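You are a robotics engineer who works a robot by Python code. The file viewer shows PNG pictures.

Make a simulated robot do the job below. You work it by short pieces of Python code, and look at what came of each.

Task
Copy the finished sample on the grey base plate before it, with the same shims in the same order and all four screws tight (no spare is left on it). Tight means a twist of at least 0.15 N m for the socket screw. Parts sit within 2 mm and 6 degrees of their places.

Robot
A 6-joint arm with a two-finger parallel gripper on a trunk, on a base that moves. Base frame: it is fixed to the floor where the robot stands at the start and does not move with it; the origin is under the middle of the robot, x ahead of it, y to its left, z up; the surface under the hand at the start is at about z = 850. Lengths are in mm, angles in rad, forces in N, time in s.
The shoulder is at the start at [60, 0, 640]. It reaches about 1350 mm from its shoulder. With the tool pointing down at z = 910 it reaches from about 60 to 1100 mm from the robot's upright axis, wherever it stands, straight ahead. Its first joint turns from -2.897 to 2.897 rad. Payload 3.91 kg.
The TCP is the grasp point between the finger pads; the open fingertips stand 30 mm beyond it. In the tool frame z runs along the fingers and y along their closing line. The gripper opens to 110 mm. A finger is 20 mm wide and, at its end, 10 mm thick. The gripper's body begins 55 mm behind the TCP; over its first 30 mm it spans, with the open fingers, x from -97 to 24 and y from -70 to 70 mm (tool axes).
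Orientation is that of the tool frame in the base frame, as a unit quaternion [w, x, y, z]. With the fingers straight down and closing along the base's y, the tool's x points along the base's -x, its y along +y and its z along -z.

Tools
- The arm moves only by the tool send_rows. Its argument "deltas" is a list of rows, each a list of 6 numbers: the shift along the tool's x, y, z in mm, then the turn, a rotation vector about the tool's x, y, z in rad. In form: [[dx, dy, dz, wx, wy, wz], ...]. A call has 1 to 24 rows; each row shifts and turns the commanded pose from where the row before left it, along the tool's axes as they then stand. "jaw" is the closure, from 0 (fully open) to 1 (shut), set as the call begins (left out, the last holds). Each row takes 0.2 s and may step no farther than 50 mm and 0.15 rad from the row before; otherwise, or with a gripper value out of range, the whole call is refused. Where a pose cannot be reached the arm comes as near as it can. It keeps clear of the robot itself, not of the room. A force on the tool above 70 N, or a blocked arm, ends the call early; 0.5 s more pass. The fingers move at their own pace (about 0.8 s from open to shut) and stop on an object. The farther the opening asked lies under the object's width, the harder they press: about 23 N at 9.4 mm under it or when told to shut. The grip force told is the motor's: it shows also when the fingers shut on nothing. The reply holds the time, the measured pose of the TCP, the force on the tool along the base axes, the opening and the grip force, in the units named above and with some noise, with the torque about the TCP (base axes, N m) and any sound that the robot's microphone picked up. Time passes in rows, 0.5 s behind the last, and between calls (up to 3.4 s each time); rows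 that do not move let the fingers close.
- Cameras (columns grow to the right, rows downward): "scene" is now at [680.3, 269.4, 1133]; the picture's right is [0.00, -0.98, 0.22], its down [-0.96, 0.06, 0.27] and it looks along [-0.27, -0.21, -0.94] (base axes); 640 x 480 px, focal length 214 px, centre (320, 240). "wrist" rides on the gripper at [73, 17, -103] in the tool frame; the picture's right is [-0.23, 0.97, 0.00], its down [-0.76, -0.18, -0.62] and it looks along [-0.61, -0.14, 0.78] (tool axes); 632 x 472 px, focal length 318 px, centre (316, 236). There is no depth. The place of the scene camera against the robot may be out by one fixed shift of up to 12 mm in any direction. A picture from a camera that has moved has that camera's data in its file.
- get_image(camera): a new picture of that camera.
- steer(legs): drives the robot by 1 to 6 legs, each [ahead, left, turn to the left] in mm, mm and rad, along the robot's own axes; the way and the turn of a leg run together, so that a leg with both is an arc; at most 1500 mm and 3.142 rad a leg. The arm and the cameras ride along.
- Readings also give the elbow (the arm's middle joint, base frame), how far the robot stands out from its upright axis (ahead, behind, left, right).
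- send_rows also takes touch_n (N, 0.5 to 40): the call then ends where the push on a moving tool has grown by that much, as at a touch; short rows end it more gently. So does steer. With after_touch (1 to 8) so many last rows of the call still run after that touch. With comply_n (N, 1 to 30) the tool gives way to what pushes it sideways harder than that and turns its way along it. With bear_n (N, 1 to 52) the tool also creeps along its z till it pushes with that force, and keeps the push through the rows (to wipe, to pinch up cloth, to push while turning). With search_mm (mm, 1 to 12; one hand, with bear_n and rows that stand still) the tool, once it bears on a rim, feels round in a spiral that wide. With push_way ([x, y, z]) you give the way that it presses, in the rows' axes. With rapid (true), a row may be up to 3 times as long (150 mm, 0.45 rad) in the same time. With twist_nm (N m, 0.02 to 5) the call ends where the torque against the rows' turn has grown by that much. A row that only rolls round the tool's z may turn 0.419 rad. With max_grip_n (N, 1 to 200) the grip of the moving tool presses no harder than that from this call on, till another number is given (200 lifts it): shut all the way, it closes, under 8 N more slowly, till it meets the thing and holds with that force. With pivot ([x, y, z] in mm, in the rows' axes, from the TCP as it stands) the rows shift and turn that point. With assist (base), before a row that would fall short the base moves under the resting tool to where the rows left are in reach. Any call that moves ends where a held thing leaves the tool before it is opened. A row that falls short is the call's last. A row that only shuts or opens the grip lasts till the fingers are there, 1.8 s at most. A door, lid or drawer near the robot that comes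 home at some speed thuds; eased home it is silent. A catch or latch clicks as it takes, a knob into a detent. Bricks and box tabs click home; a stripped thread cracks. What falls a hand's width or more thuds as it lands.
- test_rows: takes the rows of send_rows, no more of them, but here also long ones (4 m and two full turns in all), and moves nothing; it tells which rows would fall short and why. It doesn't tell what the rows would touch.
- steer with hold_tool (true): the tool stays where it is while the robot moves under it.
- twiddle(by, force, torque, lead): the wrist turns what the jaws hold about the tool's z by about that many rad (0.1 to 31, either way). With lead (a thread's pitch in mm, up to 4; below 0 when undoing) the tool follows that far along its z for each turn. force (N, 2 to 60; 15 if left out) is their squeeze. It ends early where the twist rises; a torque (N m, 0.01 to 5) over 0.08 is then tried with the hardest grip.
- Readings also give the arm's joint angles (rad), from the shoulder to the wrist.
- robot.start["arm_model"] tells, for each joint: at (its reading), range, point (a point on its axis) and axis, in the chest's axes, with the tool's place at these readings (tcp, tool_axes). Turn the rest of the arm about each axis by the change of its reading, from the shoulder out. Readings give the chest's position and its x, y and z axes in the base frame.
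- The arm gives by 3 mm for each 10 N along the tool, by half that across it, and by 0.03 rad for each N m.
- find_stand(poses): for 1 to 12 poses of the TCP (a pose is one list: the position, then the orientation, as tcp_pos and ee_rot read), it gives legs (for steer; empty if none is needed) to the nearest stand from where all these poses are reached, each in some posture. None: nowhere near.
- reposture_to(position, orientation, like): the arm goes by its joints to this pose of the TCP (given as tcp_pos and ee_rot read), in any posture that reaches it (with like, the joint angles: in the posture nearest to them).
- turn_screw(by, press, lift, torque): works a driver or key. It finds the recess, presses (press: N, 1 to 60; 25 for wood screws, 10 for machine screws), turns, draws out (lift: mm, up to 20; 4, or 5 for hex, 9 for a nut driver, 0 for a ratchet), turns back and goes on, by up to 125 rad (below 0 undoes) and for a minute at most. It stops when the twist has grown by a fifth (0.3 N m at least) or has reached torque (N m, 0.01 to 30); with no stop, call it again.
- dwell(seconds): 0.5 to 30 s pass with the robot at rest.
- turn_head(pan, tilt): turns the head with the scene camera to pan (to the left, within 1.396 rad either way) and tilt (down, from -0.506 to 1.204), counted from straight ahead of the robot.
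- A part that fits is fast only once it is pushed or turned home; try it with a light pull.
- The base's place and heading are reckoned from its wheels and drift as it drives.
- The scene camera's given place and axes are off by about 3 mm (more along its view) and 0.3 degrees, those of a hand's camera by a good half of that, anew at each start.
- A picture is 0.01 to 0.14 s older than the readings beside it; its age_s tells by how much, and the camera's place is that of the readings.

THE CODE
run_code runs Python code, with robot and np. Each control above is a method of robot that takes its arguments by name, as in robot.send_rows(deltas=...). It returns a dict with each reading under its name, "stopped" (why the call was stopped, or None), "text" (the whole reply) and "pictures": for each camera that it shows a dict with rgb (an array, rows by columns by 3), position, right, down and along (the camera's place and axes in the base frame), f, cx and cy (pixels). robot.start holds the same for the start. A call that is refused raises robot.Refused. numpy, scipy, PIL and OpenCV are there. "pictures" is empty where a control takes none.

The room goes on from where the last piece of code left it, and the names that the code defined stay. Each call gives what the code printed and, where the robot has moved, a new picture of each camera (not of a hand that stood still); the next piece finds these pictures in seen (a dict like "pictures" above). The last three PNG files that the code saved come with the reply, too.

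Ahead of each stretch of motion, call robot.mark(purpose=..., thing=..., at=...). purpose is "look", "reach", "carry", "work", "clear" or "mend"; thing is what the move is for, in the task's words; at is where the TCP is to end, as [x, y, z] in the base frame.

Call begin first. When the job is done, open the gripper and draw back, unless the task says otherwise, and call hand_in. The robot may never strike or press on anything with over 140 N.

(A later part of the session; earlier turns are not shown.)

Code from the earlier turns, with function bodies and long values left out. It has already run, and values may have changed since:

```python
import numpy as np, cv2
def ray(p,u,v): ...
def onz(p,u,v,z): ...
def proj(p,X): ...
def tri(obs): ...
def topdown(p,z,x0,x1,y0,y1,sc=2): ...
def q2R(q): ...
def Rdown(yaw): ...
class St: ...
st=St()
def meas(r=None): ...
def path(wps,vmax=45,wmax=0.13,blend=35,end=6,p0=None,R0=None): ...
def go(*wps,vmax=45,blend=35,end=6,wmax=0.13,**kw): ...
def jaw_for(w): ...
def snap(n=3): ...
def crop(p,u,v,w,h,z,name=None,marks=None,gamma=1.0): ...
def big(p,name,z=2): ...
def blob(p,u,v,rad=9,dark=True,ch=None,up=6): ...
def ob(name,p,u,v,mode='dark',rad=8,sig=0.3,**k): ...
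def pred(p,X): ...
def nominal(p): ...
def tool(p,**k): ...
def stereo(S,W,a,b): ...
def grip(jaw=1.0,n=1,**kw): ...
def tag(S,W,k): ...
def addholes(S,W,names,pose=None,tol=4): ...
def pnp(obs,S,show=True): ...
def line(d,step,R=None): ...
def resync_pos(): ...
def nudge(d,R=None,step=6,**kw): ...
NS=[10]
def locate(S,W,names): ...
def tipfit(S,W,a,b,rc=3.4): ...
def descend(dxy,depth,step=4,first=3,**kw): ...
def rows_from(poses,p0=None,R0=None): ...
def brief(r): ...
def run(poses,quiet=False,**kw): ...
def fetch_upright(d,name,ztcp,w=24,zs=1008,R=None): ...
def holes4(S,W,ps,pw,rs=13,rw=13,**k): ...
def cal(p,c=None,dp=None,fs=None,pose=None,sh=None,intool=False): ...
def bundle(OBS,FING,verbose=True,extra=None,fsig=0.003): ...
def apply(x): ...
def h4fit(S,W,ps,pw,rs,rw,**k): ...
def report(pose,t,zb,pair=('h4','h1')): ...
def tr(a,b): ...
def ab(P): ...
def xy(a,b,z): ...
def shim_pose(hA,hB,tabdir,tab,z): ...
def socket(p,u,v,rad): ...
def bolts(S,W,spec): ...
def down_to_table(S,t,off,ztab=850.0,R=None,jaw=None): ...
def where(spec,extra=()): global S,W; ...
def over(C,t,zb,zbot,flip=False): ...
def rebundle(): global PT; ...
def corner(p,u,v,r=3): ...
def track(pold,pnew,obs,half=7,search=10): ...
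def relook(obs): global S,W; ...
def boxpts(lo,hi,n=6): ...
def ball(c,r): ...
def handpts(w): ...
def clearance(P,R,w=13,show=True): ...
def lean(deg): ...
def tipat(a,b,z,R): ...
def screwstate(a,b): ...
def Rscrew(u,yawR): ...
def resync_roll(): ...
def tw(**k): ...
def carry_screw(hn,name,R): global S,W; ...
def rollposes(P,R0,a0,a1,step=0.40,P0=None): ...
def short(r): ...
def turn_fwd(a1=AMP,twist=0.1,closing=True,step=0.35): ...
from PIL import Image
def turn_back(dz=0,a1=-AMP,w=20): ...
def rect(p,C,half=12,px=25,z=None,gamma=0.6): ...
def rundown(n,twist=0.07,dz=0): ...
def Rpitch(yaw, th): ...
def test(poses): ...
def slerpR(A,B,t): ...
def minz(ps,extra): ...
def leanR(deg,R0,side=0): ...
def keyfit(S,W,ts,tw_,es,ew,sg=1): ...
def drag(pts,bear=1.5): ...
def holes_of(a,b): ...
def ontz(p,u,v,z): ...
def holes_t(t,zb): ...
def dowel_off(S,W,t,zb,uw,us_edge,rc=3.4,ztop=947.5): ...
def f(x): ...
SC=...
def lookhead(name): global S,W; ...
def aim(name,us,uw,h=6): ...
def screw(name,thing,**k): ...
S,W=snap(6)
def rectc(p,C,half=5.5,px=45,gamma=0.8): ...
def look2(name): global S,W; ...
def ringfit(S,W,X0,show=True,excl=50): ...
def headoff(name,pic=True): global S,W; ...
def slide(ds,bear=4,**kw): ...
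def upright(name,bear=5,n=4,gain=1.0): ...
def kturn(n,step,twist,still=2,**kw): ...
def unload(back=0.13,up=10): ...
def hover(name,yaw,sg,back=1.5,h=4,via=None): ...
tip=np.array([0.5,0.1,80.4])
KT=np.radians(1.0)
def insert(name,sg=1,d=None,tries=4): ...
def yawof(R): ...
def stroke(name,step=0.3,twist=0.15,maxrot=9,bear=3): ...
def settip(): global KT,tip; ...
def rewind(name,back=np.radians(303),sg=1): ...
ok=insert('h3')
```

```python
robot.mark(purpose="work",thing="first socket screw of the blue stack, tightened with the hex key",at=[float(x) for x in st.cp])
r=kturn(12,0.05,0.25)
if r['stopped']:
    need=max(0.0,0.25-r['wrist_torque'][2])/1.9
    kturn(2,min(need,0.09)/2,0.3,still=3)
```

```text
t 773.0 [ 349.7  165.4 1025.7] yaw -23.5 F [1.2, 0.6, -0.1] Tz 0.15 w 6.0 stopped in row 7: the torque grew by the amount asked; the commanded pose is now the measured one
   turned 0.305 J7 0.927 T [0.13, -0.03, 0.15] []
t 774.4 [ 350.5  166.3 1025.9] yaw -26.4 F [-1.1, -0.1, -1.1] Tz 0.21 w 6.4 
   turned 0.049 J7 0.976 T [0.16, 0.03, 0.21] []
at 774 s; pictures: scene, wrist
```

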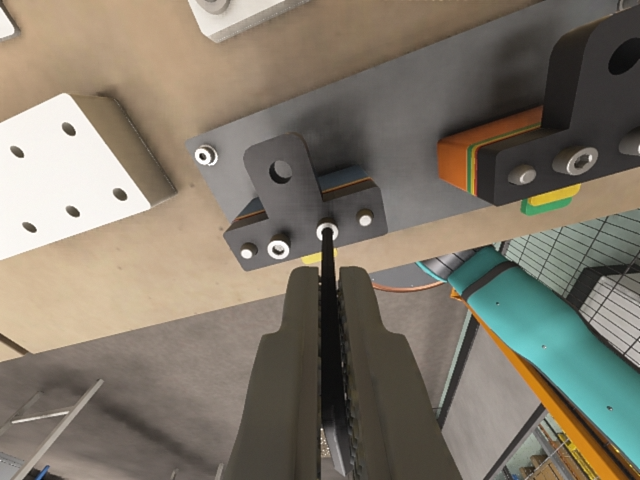

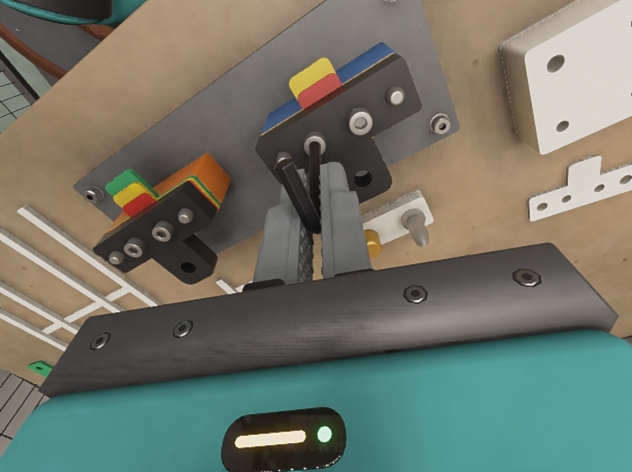

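```python
robot.mark(purpose="carry",thing="hex key, to the last screw",at=[355.0,195.3,1038])
unload()
if not st.last['stopped']:
    CUR='h2';yw=np.radians(149);Ri=Rpitch(yw,np.radians(2.6)-KT);Pt=SC['h2']+Rdown(yw)@[1.2,0,-6]-Ri@tip;print(Pt,st.cp);assert 1036<Pt[2]<1043
    y0=yawof(st.cR);P1=st.cp+[0,0,9];P2=Pt+[0,0,3]
    ps=[(st.cp+[0,0,4.5],Rdown(y0+0.05)),(P1,Rdown(y0+0.19))]+[(P1+(P2-P1)*k/3,Rdown(y0+0.19+0.14*k)) for k in(1,2,3)]
    ya_=y0+0.61;n=int(np.ceil((yw-ya_)/0.41));ps+=[(P2,Rdown(ya_+(yw-ya_)*(k+1)/n)) for k in range(n)]+[(Pt,Ri)]
    run(ps)
    ok=insert('h2');print(ok)
    robot.mark(purpose="work",thing="last socket screw, run down with the hex key",at=[355.0,195.3,1027])
    if ok:
        r=stroke('h2');d=headoff('h2');settip()
        if not r['stopped']:
            rewind('h2');ok=insert('h2');print(ok)
            if ok: stroke('h2');d=headoff('h2');settip();print(tip)
```

```text
t 776.2 tcp [ 350.9  166.6 1035.7] yaw -19.58 zaxis [0.0023, 0.0016, -1.0] F [0.9, 0.2, -0.5] T [-0.01, -0.02, -0.01] w 5.9 g 23.0 stop: None
   >> stops so far: 1, the hardest at 77 N
[ 353.71  196.19 1040.05] [ 350.9  166.6 1035.7]
t 779.9 tcp [ 353.   195.5 1041.5] yaw 149.04 zaxis [0.0259, -0.0113, -0.9996] F [-0.1, 0.0, 0.1] T [0.02, 0.03, 0.02] w 5.9 g 23.5 stop: None
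   >> stops so far: 1, the hardest at 77 N
   err [-0.71 -0.69  1.45] [0.0068, 0.0043, 0.0007]
ring [-0.41 -1.11 87.19  6.42] n 50 rms 0.18
head [355.47 195.67 954.34] head - tip [ 0.5   1.14 -6.79]
ring [-2.34 -1.36 81.3   6.41] n 41 rms 0.14
head [353.53 196.79 954.07] head - tip [-1.19  2.4  -0.95]
t 783.9 tcp [ 352.5  197.3 1032.3] yaw 149.51 zaxis [0.0254, -0.0131, -0.9996] F [-0.1, -1.5, 0.1] T [-0.06, -0.01, 0.01] w 5.9 g 22.9 stop: None
   >> mean force: [-0.12, -0.55, 0.03]
   >> stops so far: 1, the hardest at 77 N
ring [ 0.19  0.08 78.74  6.46] n 48 rms 0.24
head [354.63 196.1  953.59] head - tip [ 0.2  -0.09  1.66]
t 785.3 tcp [ 355.3  195.8 1029.8] yaw 149.51 zaxis [0.0053, -0.0035, -1.0] F [0.2, -0.4, 5.6] T [-0.04, 0.06, 0.02] w 5.9 g 22.9 stop: None
   >> mean force: [-0.53, -1.14, 5.68]
   >> stops so far: 1, the hardest at 77 N
ring [ 0.37  0.13 76.22  6.4 ] n 40 rms 0.21
head [355.95 195.23 953.59] head - tip [ 0.34 -0.23  4.18]
crop None u0 300 v0 213 z 16
crop None u0 294 v0 118 z 16
True
t 789.5 [ 353.5  196.2 1029.7] yaw -133.9 F [0.2, -2.1, 2.0] Tz 0.02 w 5.9 
   turned 4.95 total 6.35 T [-0.08, -0.03, 0.02] []
ring [ 0.04  0.07 76.53  6.35] n 40 rms 0.13
head [353.9  195.81 953.17] head - tip [0.04 0.11 3.87]
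crop None u0 297 v0 209 z 16
crop None u0 294 v0 118 z 16
t 793.5 [ 351.7  197.  1037.7] yaw 169.3 F [0.4, -0.6, -0.2] Tz 0.03 w 5.9 
ring [ 0.08  0.99 84.7   6.36] n 51 rms 0.19
head [354.49 196.09 953.05] head - tip [ 0.02 -0.87 -4.3 ]
ring [-1.58 -0.47 81.26  6.43] n 48 rms 0.17
head [355.07 196.81 953.84] head - tip [-1.46  0.85 -0.91]
t 797.3 tcp [ 351.2  196.7 1031.2] yaw 169.79 zaxis [0.036, -0.0012, -0.9994] F [1.1, -0.7, 0.5] T [-0.07, -0.13, 0.02] w 5.9 g 23.2 stop: None
   >> mean force: [1.59, -0.52, 0.32]
   >> stops so far: 1, the hardest at 77 N
ring [ 0.14 -0.03 77.94  6.39] n 46 rms 0.20
head [354.15 196.61 953.32] head - tip [0.03 0.12 2.47]
t 798.6 tcp [ 354.2  194.8 1030. ] yaw 169.67 zaxis [0.0065, 0.0054, -1.0] F [1.2, 0.0, 5.5] T [-0.01, -0.11, -0.04] w 5.9 g 22.9 stop: None
   >> mean force: [0.74, -0.02, 5.91]
   >> stops so far: 1, the hardest at 77 N
ring [ 0.4   0.06 76.28  6.37] n 41 rms 0.20
head [355.08 195.08 953.72] head - tip [ 0.34 -0.05  4.12]
crop None u0 299 v0 212 z 16
crop None u0 294 v0 118 z 16
True
t 803.0 [ 354.8  196.6 1028.1] yaw -133.9 F [3.4, -0.5, 2.8] Tz -0.01 w 5.9 
   turned 5.30 total 11.65 T [-0.05, -0.22, -0.01] []
ring [-0.02  0.24 76.39  6.38] n 41 rms 0.11
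head [355.58 196.52 951.71] head - tip [ 0.03 -0.14  4.01]
crop None u0 297 v0 209 z 16
crop None u0 294 v0 118 z 16
[-0.02  0.1  80.4 ]
at 803 s; pictures: scene, wrist, a.png
```

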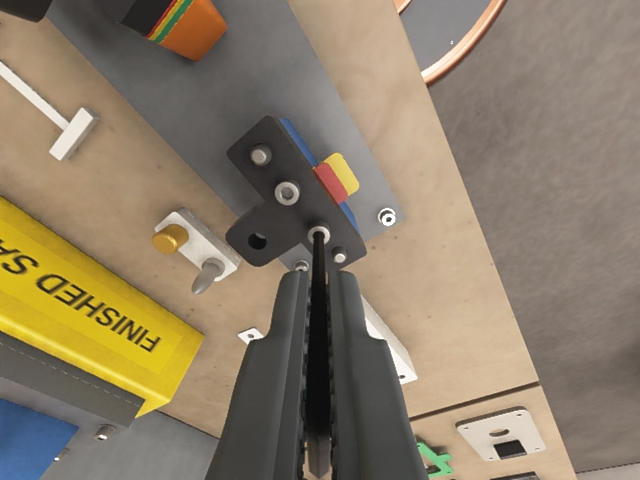

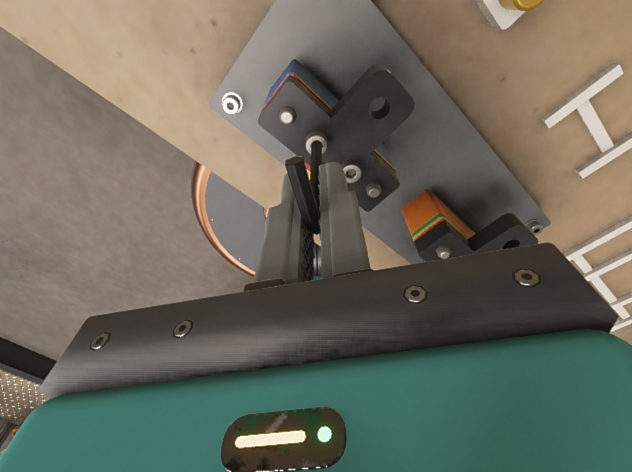

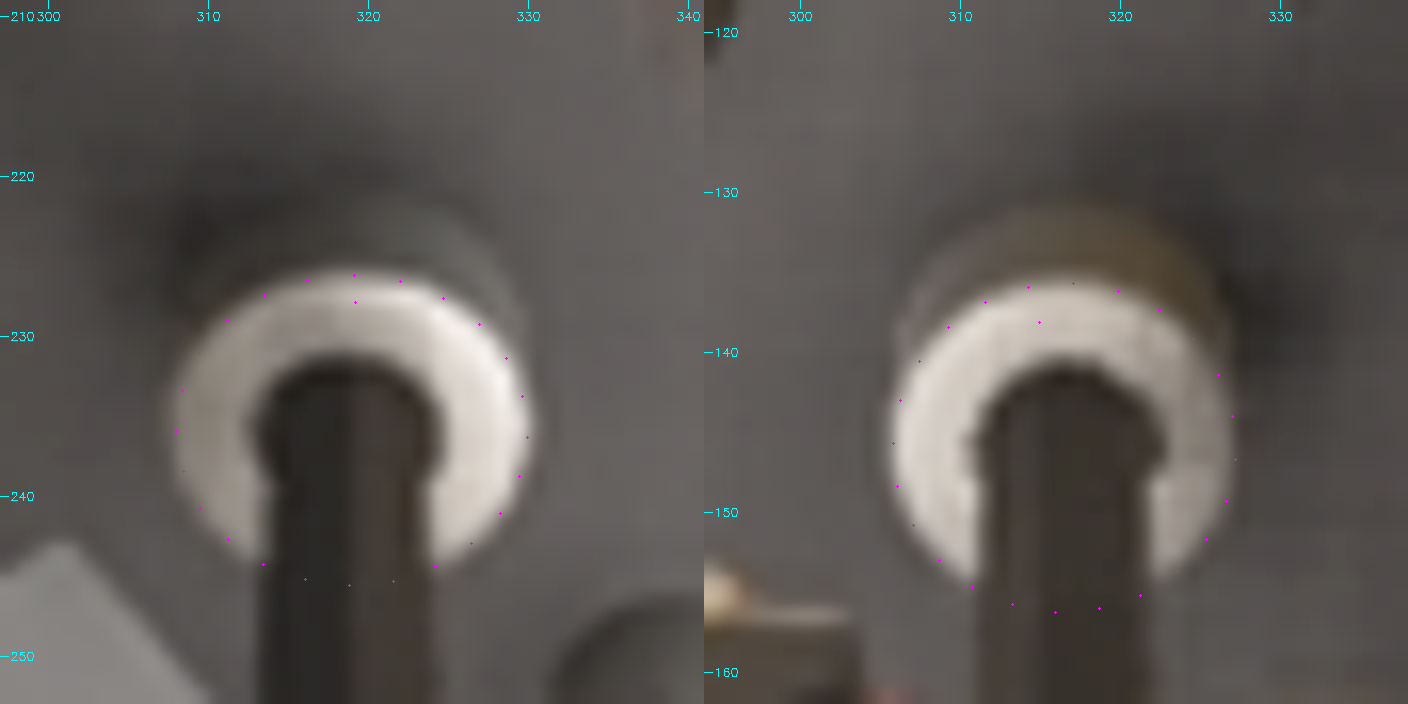

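```python
for i in range(2):
    rewind('h2');ok=insert('h2');print(ok)
    if not ok: break
    r=stroke('h2');d=headoff('h2');settip();print(tip)
    if r['stopped']: break
```

```text
t 807.0 [ 352.7  197.2 1037.2] yaw 169.2 F [0.1, -0.2, -0.5] Tz 0.0 w 5.9 
ring [ 0.51 -0.67 84.9   6.39] n 50 rms 0.15
head [354.98 197.27 952.32] head - tip [ 0.75  0.63 -4.49]
ring [-1.46  0.73 81.17  6.38] n 49 rms 0.19
head [354.21 194.98 952.02] head - tip [-1.53 -0.36 -0.79]
t 810.6 tcp [ 354.   196.1 1031.9] yaw 169.22 zaxis [0.0201, 0.0001, -0.9998] F [0.4, 1.5, 0.3] T [0.11, -0.01, 0.01] w 5.9 g 23.2 stop: None
   >> mean force: [0.02, 0.35, 1.08]
   >> stops so far: 1, the hardest at 77 N
ring [-0.22 -0.14 79.97  6.38] n 51 rms 0.19
head [355.42 196.29 951.94] head - tip [-0.16  0.28  0.43]
t 811.9 tcp [ 353.5  196.2 1029. ] yaw 169.21 zaxis [0.0112, -0.0091, -0.9999] F [1.0, 0.4, 5.2] T [0.0, -0.08, -0.01] w 5.9 g 23.0 stop: None
   >> mean force: [1.25, 0.05, 6.03]
   >> stops so far: 1, the hardest at 77 N
ring [ 0.02 -0.21 76.34  6.38] n 40 rms 0.25
head [354.41 195.71 952.67] head - tip [0.05 0.33 4.06]
crop None u0 299 v0 212 z 16
crop None u0 294 v0 118 z 16
True
t 816.3 [ 354.6  195.8 1026.3] yaw -132.9 F [0.9, 2.3, 3.8] Tz 0.0 w 5.9 
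   turned 5.26 total 16.92 T [0.12, -0.04, 0.0] []
ring [-0.04  0.01 76.52  6.37] n 40 rms 0.12
head [354.5  195.57 949.78] head - tip [-0.08  0.06  3.88]
crop None u0 297 v0 209 z 16
crop None u0 294 v0 118 z 16
[-0.04  0.1  80.4 ]
t 820.0 [ 351.6  194.9 1036.9] yaw 170.0 F [-0.8, -0.7, 0.2] Tz 0.02 w 5.9 
ring [-0.52 -0.98 85.3   6.39] n 50 rms 0.16
head [354.77 194.97 951.65] head - tip [-0.09  1.09 -4.92]
ring [-1.34  0.36 81.02  6.42] n 49 rms 0.18
head [354.13 196.27 950.99] head - tip [-1.31 -0.05 -0.67]
t 823.7 tcp [ 350.6  196.  1028. ] yaw 170.58 zaxis [0.0372, -0.0111, -0.9992] F [1.0, 0.4, -1.6] T [0.02, 0.01, 0.02] w 5.9 g 23.4 stop: None
   >> mean force: [0.36, 0.54, -0.38]
   >> stops so far: 1, the hardest at 77 N
ring [ 0.54 -0.02 76.6   6.43] n 42 rms 0.22
head [353.99 195.08 951.48] head - tip [0.45 0.07 3.82]
t 825.0 tcp [ 352.6  195.9 1027.8] yaw 170.48 zaxis [-0.0023, -0.0038, -1.0] F [-1.5, -0.6, 4.9] T [0.04, 0.09, -0.02] w 5.9 g 23.4 stop: None
   >> mean force: [-0.98, -0.22, 5.39]
   >> stops so far: 1, the hardest at 77 N
ring [ 0.47  0.08 76.28  6.38] n 42 rms 0.18
head [352.88 195.45 951.52] head - tip [ 0.52 -0.05  4.11]
crop None u0 299 v0 212 z 16
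crop None u0 294 v0 118 z 16
True
t 829.4 [ 354.7  197.2 1027. ] yaw -133.8 F [0.1, -1.6, 2.8] Tz 0.01 w 5.9 
   turned 5.32 total 22.23 T [-0.05, -0.02, 0.01] []
ring [ 0.27  0.03 76.45  6.35] n 40 rms 0.15
head [355.15 196.81 950.55] head - tip [0.15 0.3  3.95]
crop None u0 297 v0 209 z 16
crop None u0 294 v0 118 z 16
[ 0.27  0.1  80.4 ]
at 829 s; pictures: scene, wrist, a.png
```

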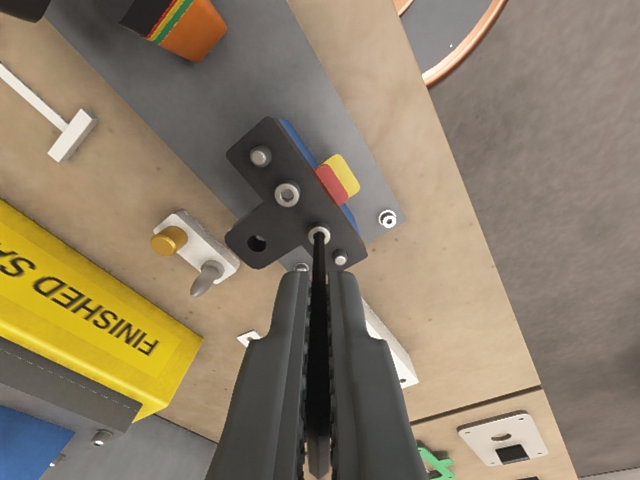

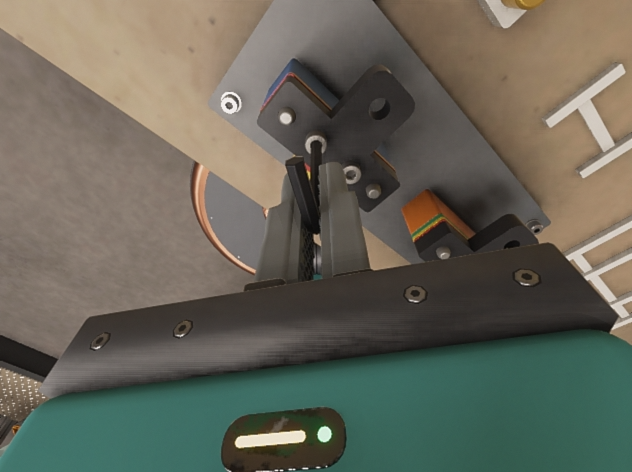

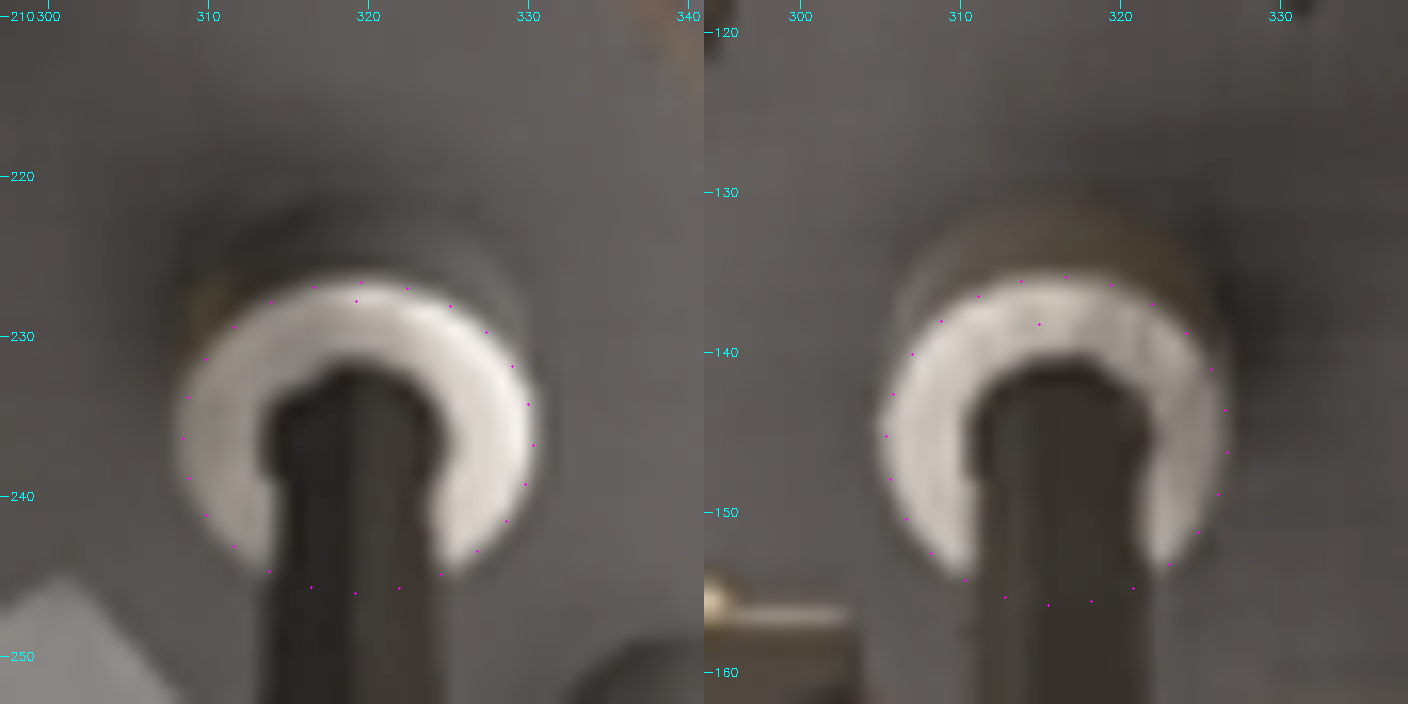

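```python
rewind('h2',np.radians(243));ok=insert('h2');print(ok)
if ok:
    r=stroke('h2',step=0.25,twist=0.12,maxrot=2.0)
    if not r['stopped']: r=stroke('h2',step=0.1,twist=0.12,maxrot=1.9)
    if r['stopped']:
        robot.mark(purpose="work",thing="last socket screw, tightened with the hex key",at=[float(x) for x in st.cp])
        r=kturn(10,0.05,0.25)
        if r['stopped']:
            need=max(0.0,0.26-r['wrist_torque'][2])/1.9
            kturn(2,min(need,0.09)/2,0.3,still=3)
    d=headoff('h2');settip();print(tip)
```

```text
t 832.9 [ 354.9  198.6 1035.2] yaw 109.1 F [0.5, 0.2, 0.5] Tz 0.0 w 5.9 
ring [-0.59  0.26 85.22  6.4 ] n 52 rms 0.15
head [355.16 197.11 949.99] head - tip [-0.39  0.65 -4.84]
ring [-0.75 -0.52 81.22  6.39] n 51 rms 0.16
head [355.39 196.17 949.09] head - tip [ 0.26  1.15 -0.84]
t 836.5 tcp [ 353.4  198.5 1026.6] yaw 109.63 zaxis [0.0088, -0.0258, -0.9996] F [0.0, 0.1, 3.5] T [-0.01, -0.05, -0.01] w 5.9 g 23.0 stop: None
   >> mean force: [0.4, -1.12, 0.6]
   >> stops so far: 1, the hardest at 77 N
ring [ 0.41  0.18 76.46  6.4 ] n 40 rms 0.17
head [354.04 196.08 950.18] head - tip [-0.06 -0.06  3.94]
t 837.9 tcp [ 355.   195.8 1026.9] yaw 109.47 zaxis [-0.001, 0.0056, -1.0] F [0.2, 0.3, 4.6] T [0.0, -0.03, 0.03] w 5.9 g 23.3 stop: None
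   >> mean force: [-0.04, 0.11, 4.75]
   >> stops so far: 1, the hardest at 77 N
ring [ 0.38  0.17 76.42  6.39] n 40 rms 0.17
head [354.9  195.81 950.48] head - tip [-0.02 -0.15  3.98]
crop None u0 303 v0 214 z 16
crop None u0 294 v0 118 z 16
True
t 840.1 [ 354.7  195.5 1026.4] yaw -5.2 F [0.8, -0.4, 2.3] Tz -0.01 w 5.9 
   turned 2.00 total 24.24 T [0.03, -0.08, -0.01] []
t 843.3 [ 354.1  196.  1025.8] yaw -74.7 F [-0.5, -0.1, 0.5] Tz -0.02 w 5.9 stopped in row 14: the torque grew by the amount asked; the commanded pose is now the measured one
   turned 1.21 total 25.45 T [0.01, 0.0, -0.02] []
t 845.6 [ 354.   195.7 1026. ] yaw -86.8 F [-0.2, -0.7, -0.2] Tz 0.13 w 5.7 stopped in row 6: the torque grew by the amount asked; the commanded pose is now the measured one
   turned 0.211 J7 2.103 T [-0.01, -0.09, 0.13] []
t 846.6 [ 354.2  195.3 1026. ] yaw -90.6 F [0.3, 1.8, 0.2] Tz 0.26 w 6.6 
   turned 0.067 J7 2.166 T [0.14, -0.2, 0.26] []
ring [ 0.46 -0.78 76.7   6.34] n 41 rms 0.09
head [353.86 196.42 949.31] head - tip [-0.9   0.17  3.7 ]
crop None u0 299 v0 207 z 16
crop None u0 294 v0 118 z 16
[ 0.46  0.1  80.4 ]
at 847 s; pictures: scene, wrist, a.png
```

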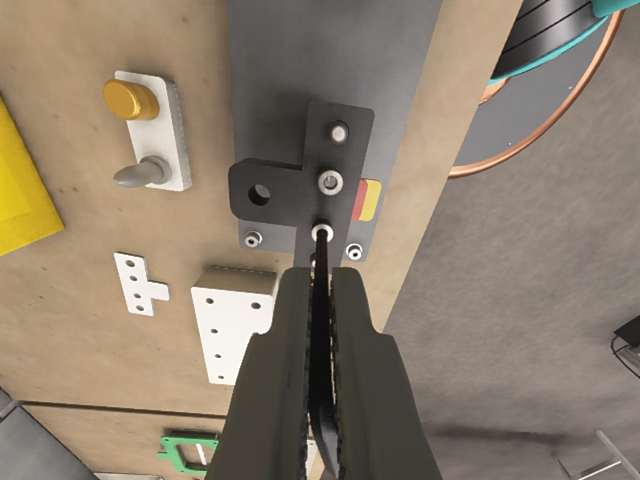

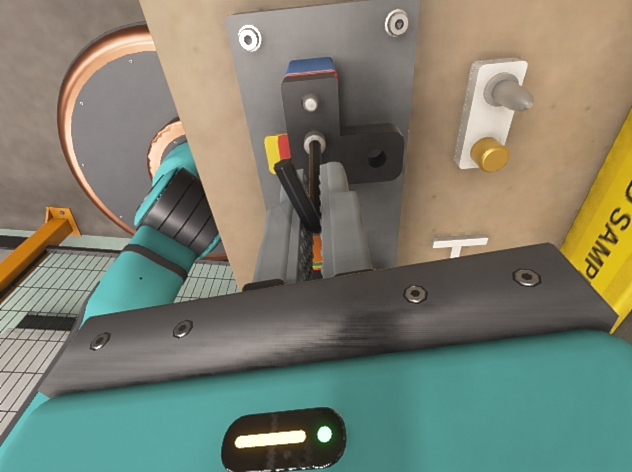

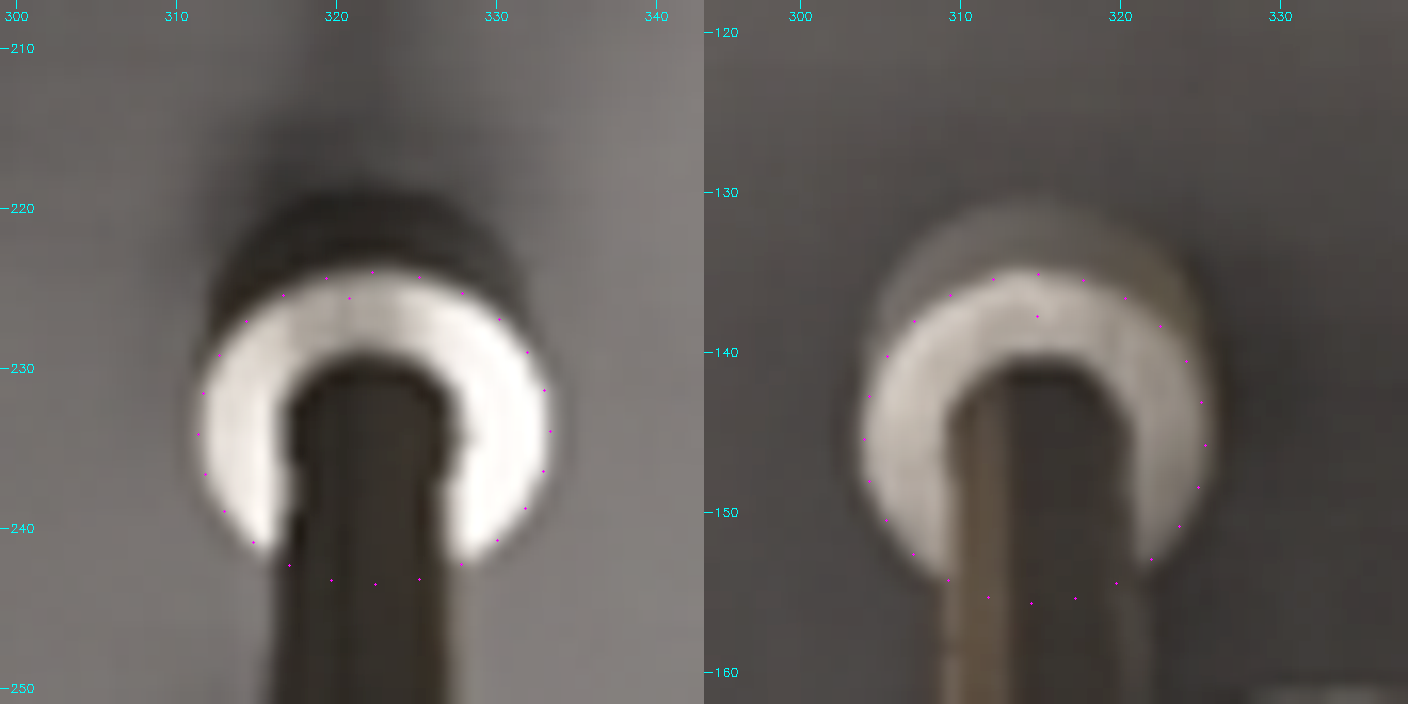

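```python
SC['h3']=np.array([349.7,166.3,949.3])
Image.fromarray(np.hstack([rectc(S,SC['h3'],half=7,px=40)])).save('a.png')
robot.mark(purpose="carry",thing="hex key, back to the first blue screw to check it",at=[349.7,166.3,1034])
unload(0.15)
S,W=snap(5);NS[0]+=1;tag(S,W,NS[0])
Image.fromarray(np.hstack([rectc(S,SC['h3'],half=7,px=40),rectc(S,SC['h2'],half=7,px=40)])).save('b.png')
```

```text
t 848.5 tcp [ 355.8  195.7 1036.8] yaw -82.54 zaxis [0.0055, 0.0032, -1.0] F [-0.2, -0.4, -0.2] T [0.01, -0.02, -0.01] w 5.6 g 23.1 stop: None
   >> stops so far: 1, the hardest at 77 N
at 848 s; pictures: scene, wrist, a.png, b.png
```

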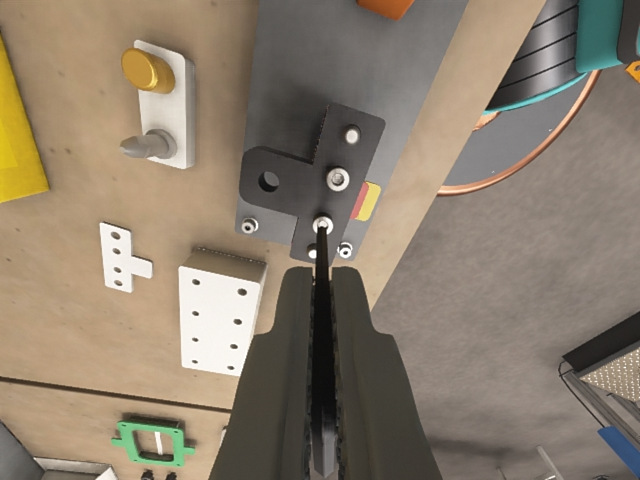

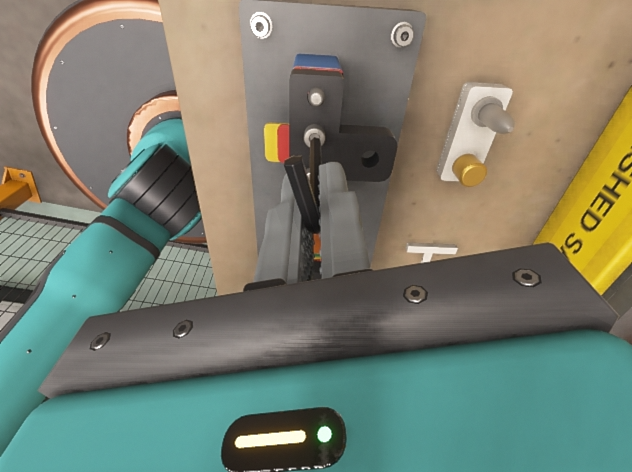

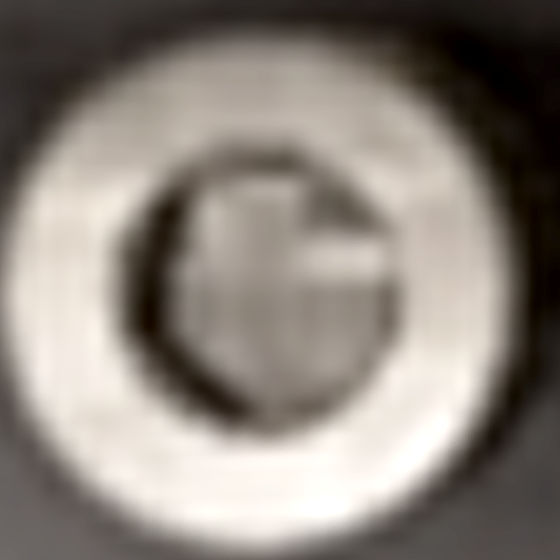

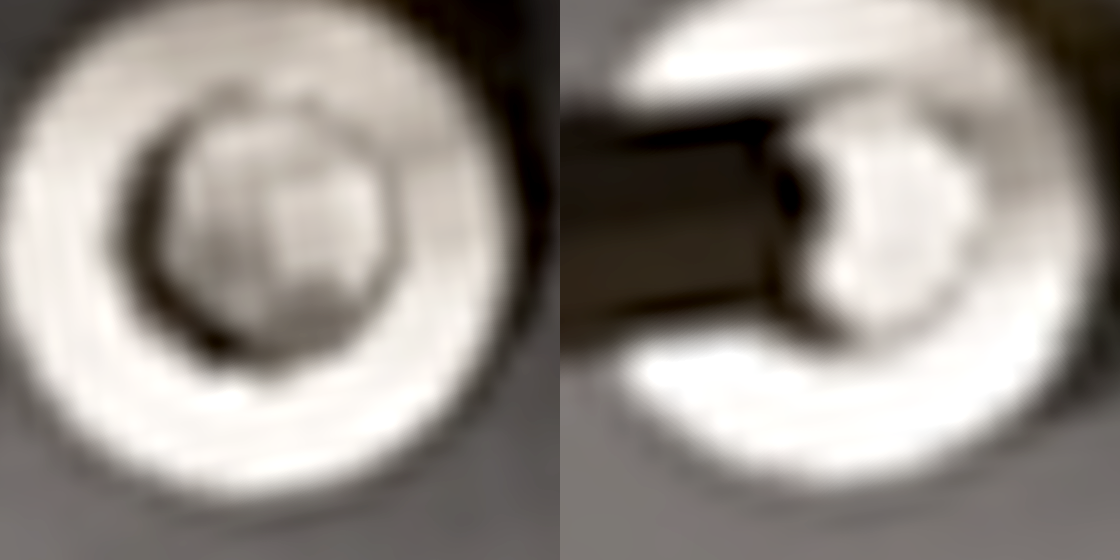

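```python
S,W=snap(2)
Image.fromarray(S['rgb']).resize((1280,960),Image.LANCZOS).save('s.png');Image.fromarray(W['rgb']).resize((1264,944),Image.LANCZOS).save('w.png')
print(st.last['joint angles'])
```

```text
[-0.586, -0.414, 0.0, 1.993, -0.002, 1.555, 2.026]
at 848 s; pictures: s.png, w.png
```

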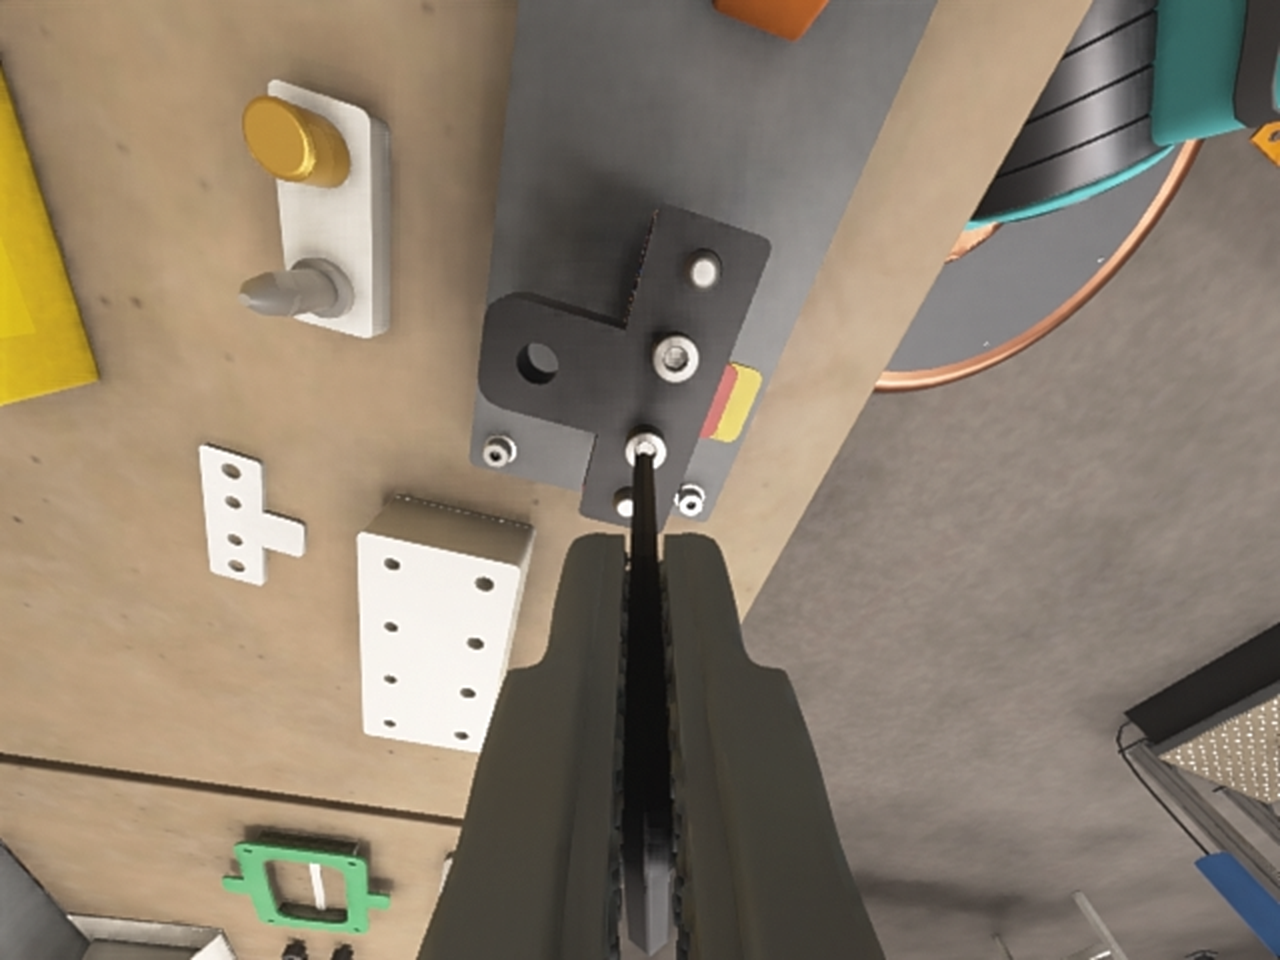

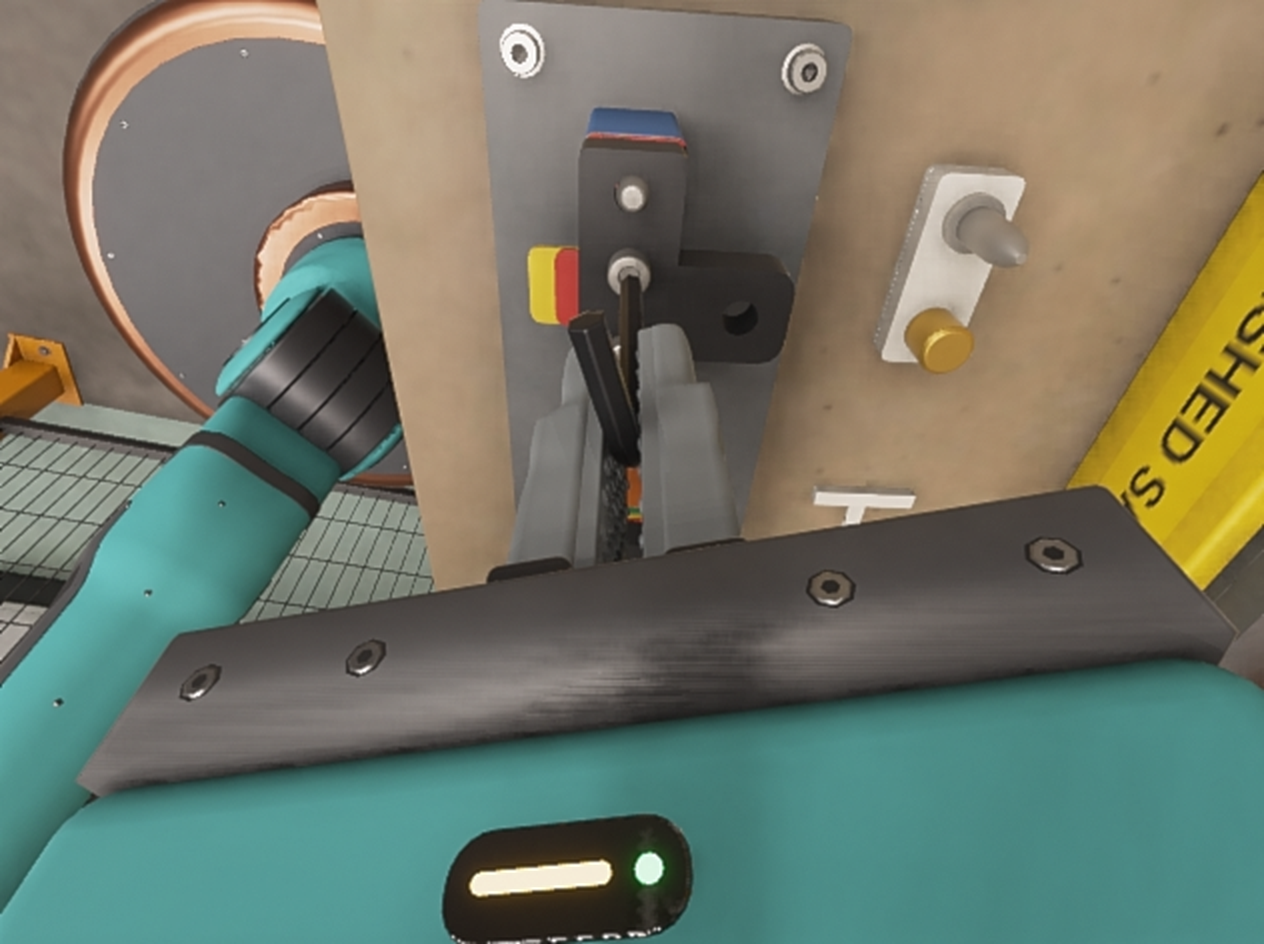

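```python
CUR='h3'
robot.mark(purpose='carry',thing='hex key to the neighbouring socket screw',at=[350.0,166.0,1034.7])
hover('h3',np.radians(-77),1,back=1.2,h=5)
d=headoff('h3',True)
```

```text
t 849.5 tcp [ 348.2  163.8 1034.7] yaw -76.77 zaxis [-0.0052, 0.0321, -0.9995] F [0.1, -0.6, -0.6] T [0.01, 0.02, 0.01] w 5.6 g 22.9 stop: None
   >> stops so far: 1, the hardest at 77 N
   err [-1.76 -0.93  0.05] [0.0039, -0.0015, 0.0041]
ring [-0.33  2.08 85.3   6.37] n 45 rms 0.12
head [349.86 166.7  949.44] head - tip [ 2.09 -0.16 -4.92]
crop None u0 300 v0 206 z 16
crop None u0 294 v0 118 z 16
at 849 s; pictures: scene, wrist, a.png
```

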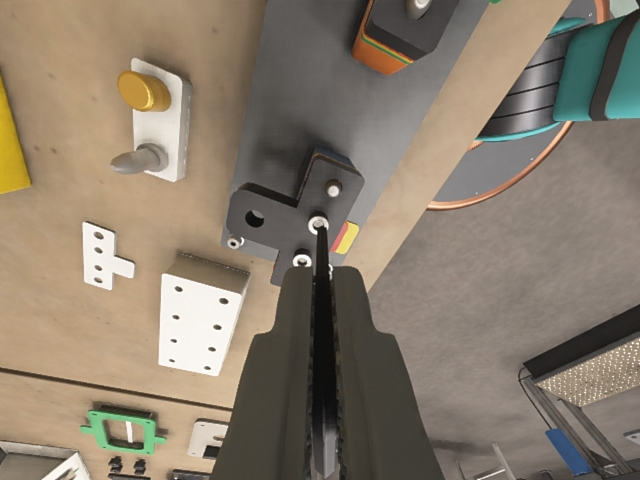

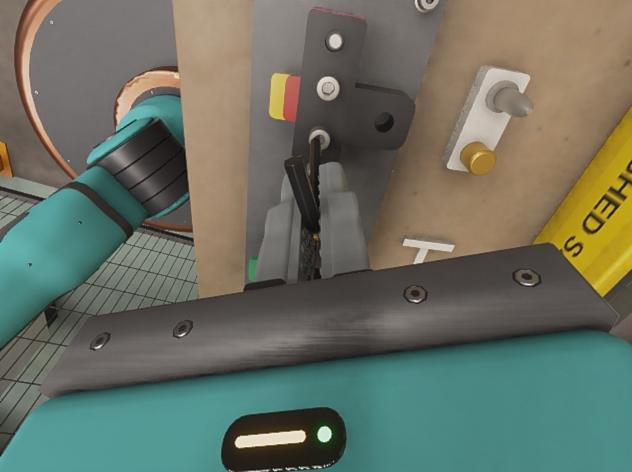

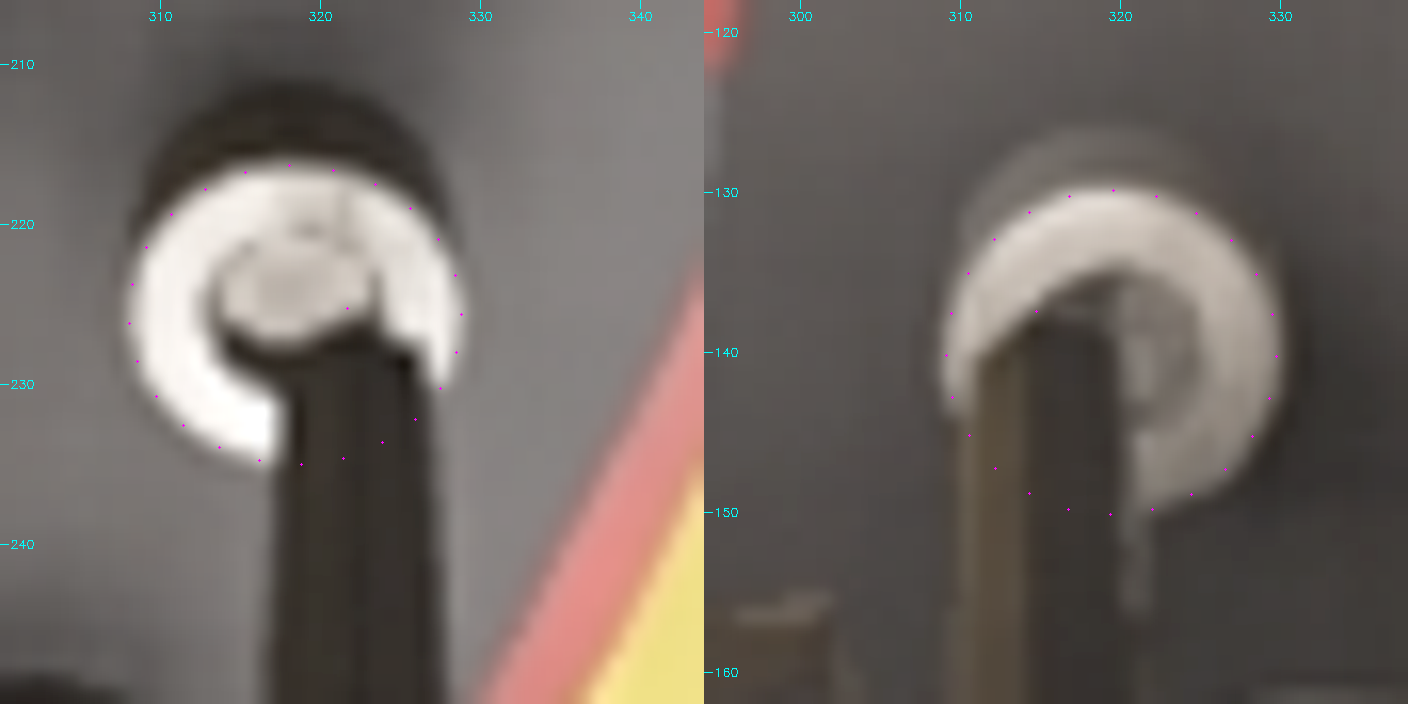

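```python
robot.mark(purpose='work',thing='socket screw: set the hex key in and check that it is tight',at=[350.0,166.5,1025.5])
ok=insert('h3',d=d);print(ok)
```

```text
ring [-0.47  0.58 81.34  6.35] n 52 rms 0.12
head [349.58 166.06 949.48] head - tip [ 0.68 -0.77 -0.97]
t 853.4 tcp [ 351.   163.1 1027. ] yaw -76.77 zaxis [-0.0064, 0.0306, -0.9995] F [0.2, 1.1, -0.7] T [0.09, 0.03, 0.0] w 5.6 g 23.4 stop: None
   >> mean force: [-0.62, 0.5, 0.51]
   >> stops so far: 1, the hardest at 77 N
ring [ 0.81 -0.19 78.4   6.35] n 48 rms 0.10
head [350.13 166.25 948.66] head - tip [-0.35  0.22  2.01]
t 854.8 tcp [ 350.9  165.  1026.2] yaw -76.67 zaxis [-0.0016, 0.0012, -1.0] F [-1.1, -1.4, 5.2] T [-0.09, 0.08, 0.01] w 5.6 g 23.0 stop: None
   >> mean force: [-1.39, -0.8, 5.31]
   >> stops so far: 1, the hardest at 77 N
ring [ 0.75 -0.25 76.54  6.35] n 40 rms 0.11
head [350.36 165.76 949.66] head - tip [-0.4   0.19  3.86]
crop None u0 300 v0 207 z 16
crop None u0 294 v0 118 z 16
True
at 855 s; pictures: scene, wrist, a.png
```

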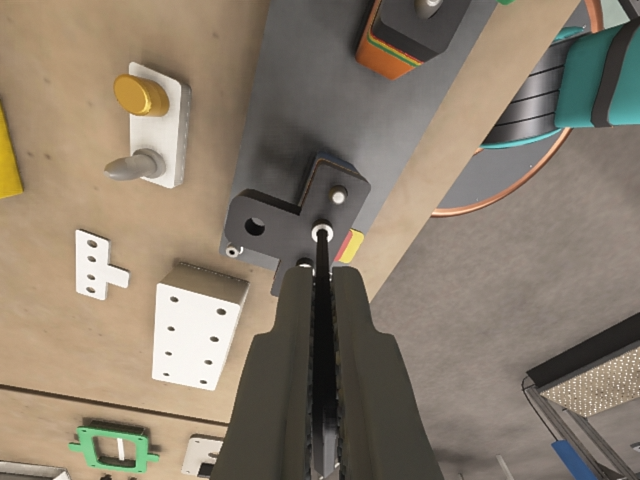

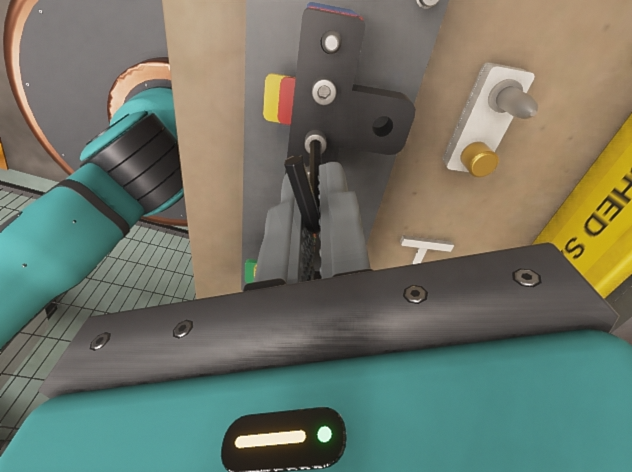

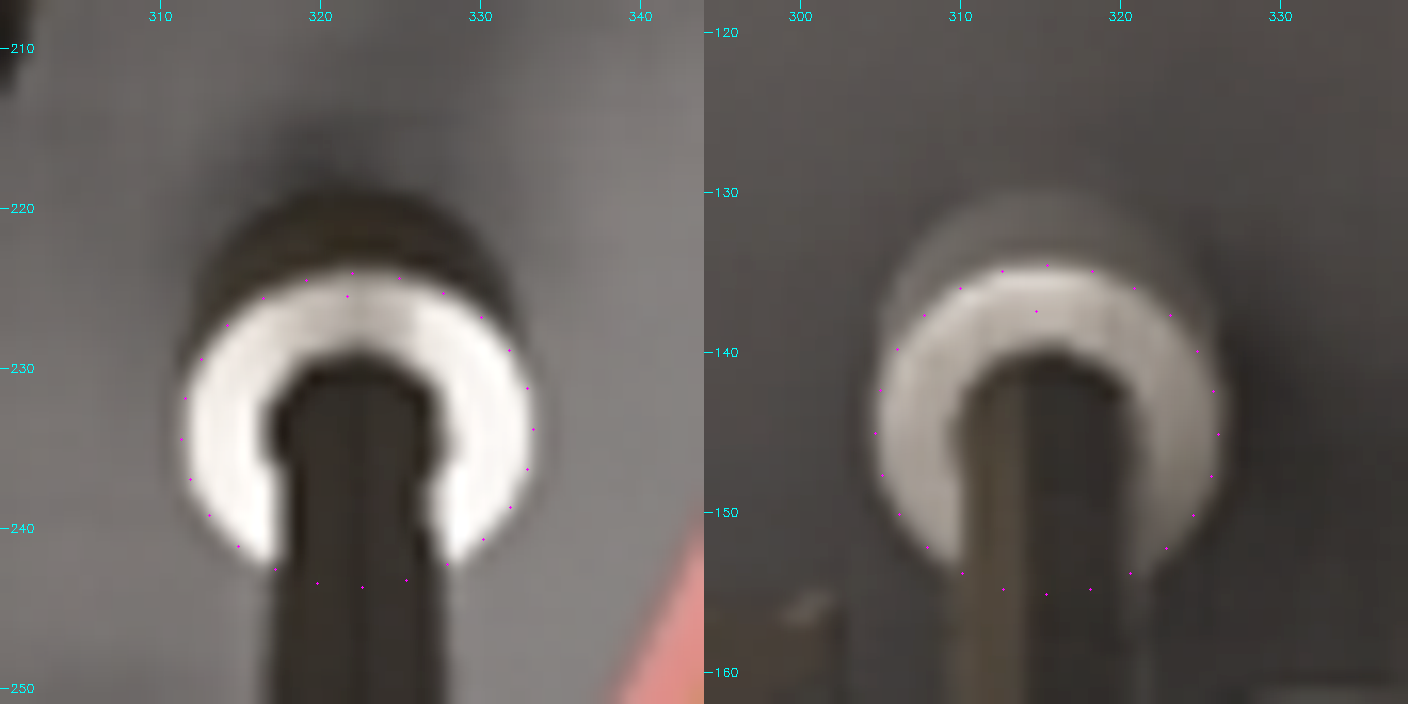

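```python
r=kturn(8,0.05,0.25)
```

```text
t 856.5 [ 350.4  165.1 1026.2] yaw -86.4 F [0.2, -0.4, -0.6] Tz 0.13 w 5.9 stopped in row 5: the torque grew by the amount asked; the commanded pose is now the measured one
   turned 0.170 J7 2.028 T [0.01, -0.13, 0.13] []
at 856 s; pictures: scene, wrist
```

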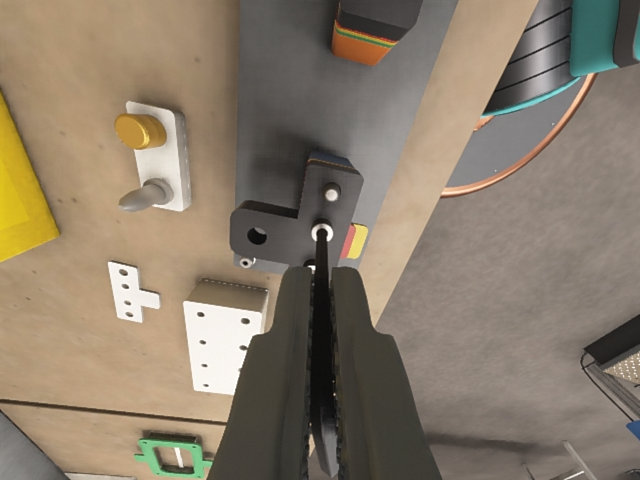

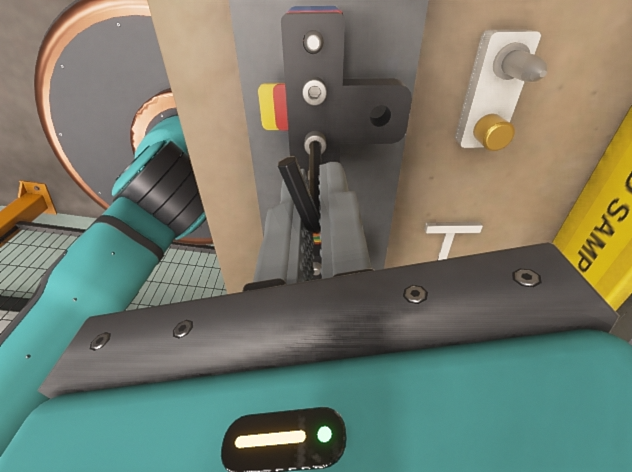

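```python
r=kturn(2,0.025,0.25,still=3)
print(r['text'])
```

```text
t 857.9 [ 351.   165.  1026.2] yaw -89.2 F [-1.1, -1.1, -0.8] Tz 0.28 w 6.0 
   turned 0.048 J7 2.072 T [0.06, -0.13, 0.28] []
time_s: 857.9
tcp_pos: [351.0, 165.0, 1026.2]
ee_rot: [-0.002, 0.702, 0.712, 0.003]
ft_force: [-1.1, -1.1, -0.8]
mean force: [-2.19, -0.04, -0.73]
wrist_torque: [0.06, -0.13, 0.28]
width: 6.0
grasp_force: 23.2
joint angles: [-0.517, -0.449, 0.0, 2.035, 0.003, 1.548, 2.072]
elbow: [-126.3, -106.1, 1195.8]
joints allow a turn about the tool's z of: [0.873, -5.061]
robot x, y, heading: [-0.8, -0.3, -0.005]
stands out: [407.0, 305.0, 305.0, 305.0]
chest position: [60.2, 0.2, 641.0]
chest axes: [[1.0, 0.0, -0.0007], [0.0, 1.0, 0.0], [0.0007, 0.0, 1.0]]
head pan, tilt: [0.0, 0.499]
stops so far: 1, the hardest at 77 N
at 858 s; pictures: scene, wrist
```

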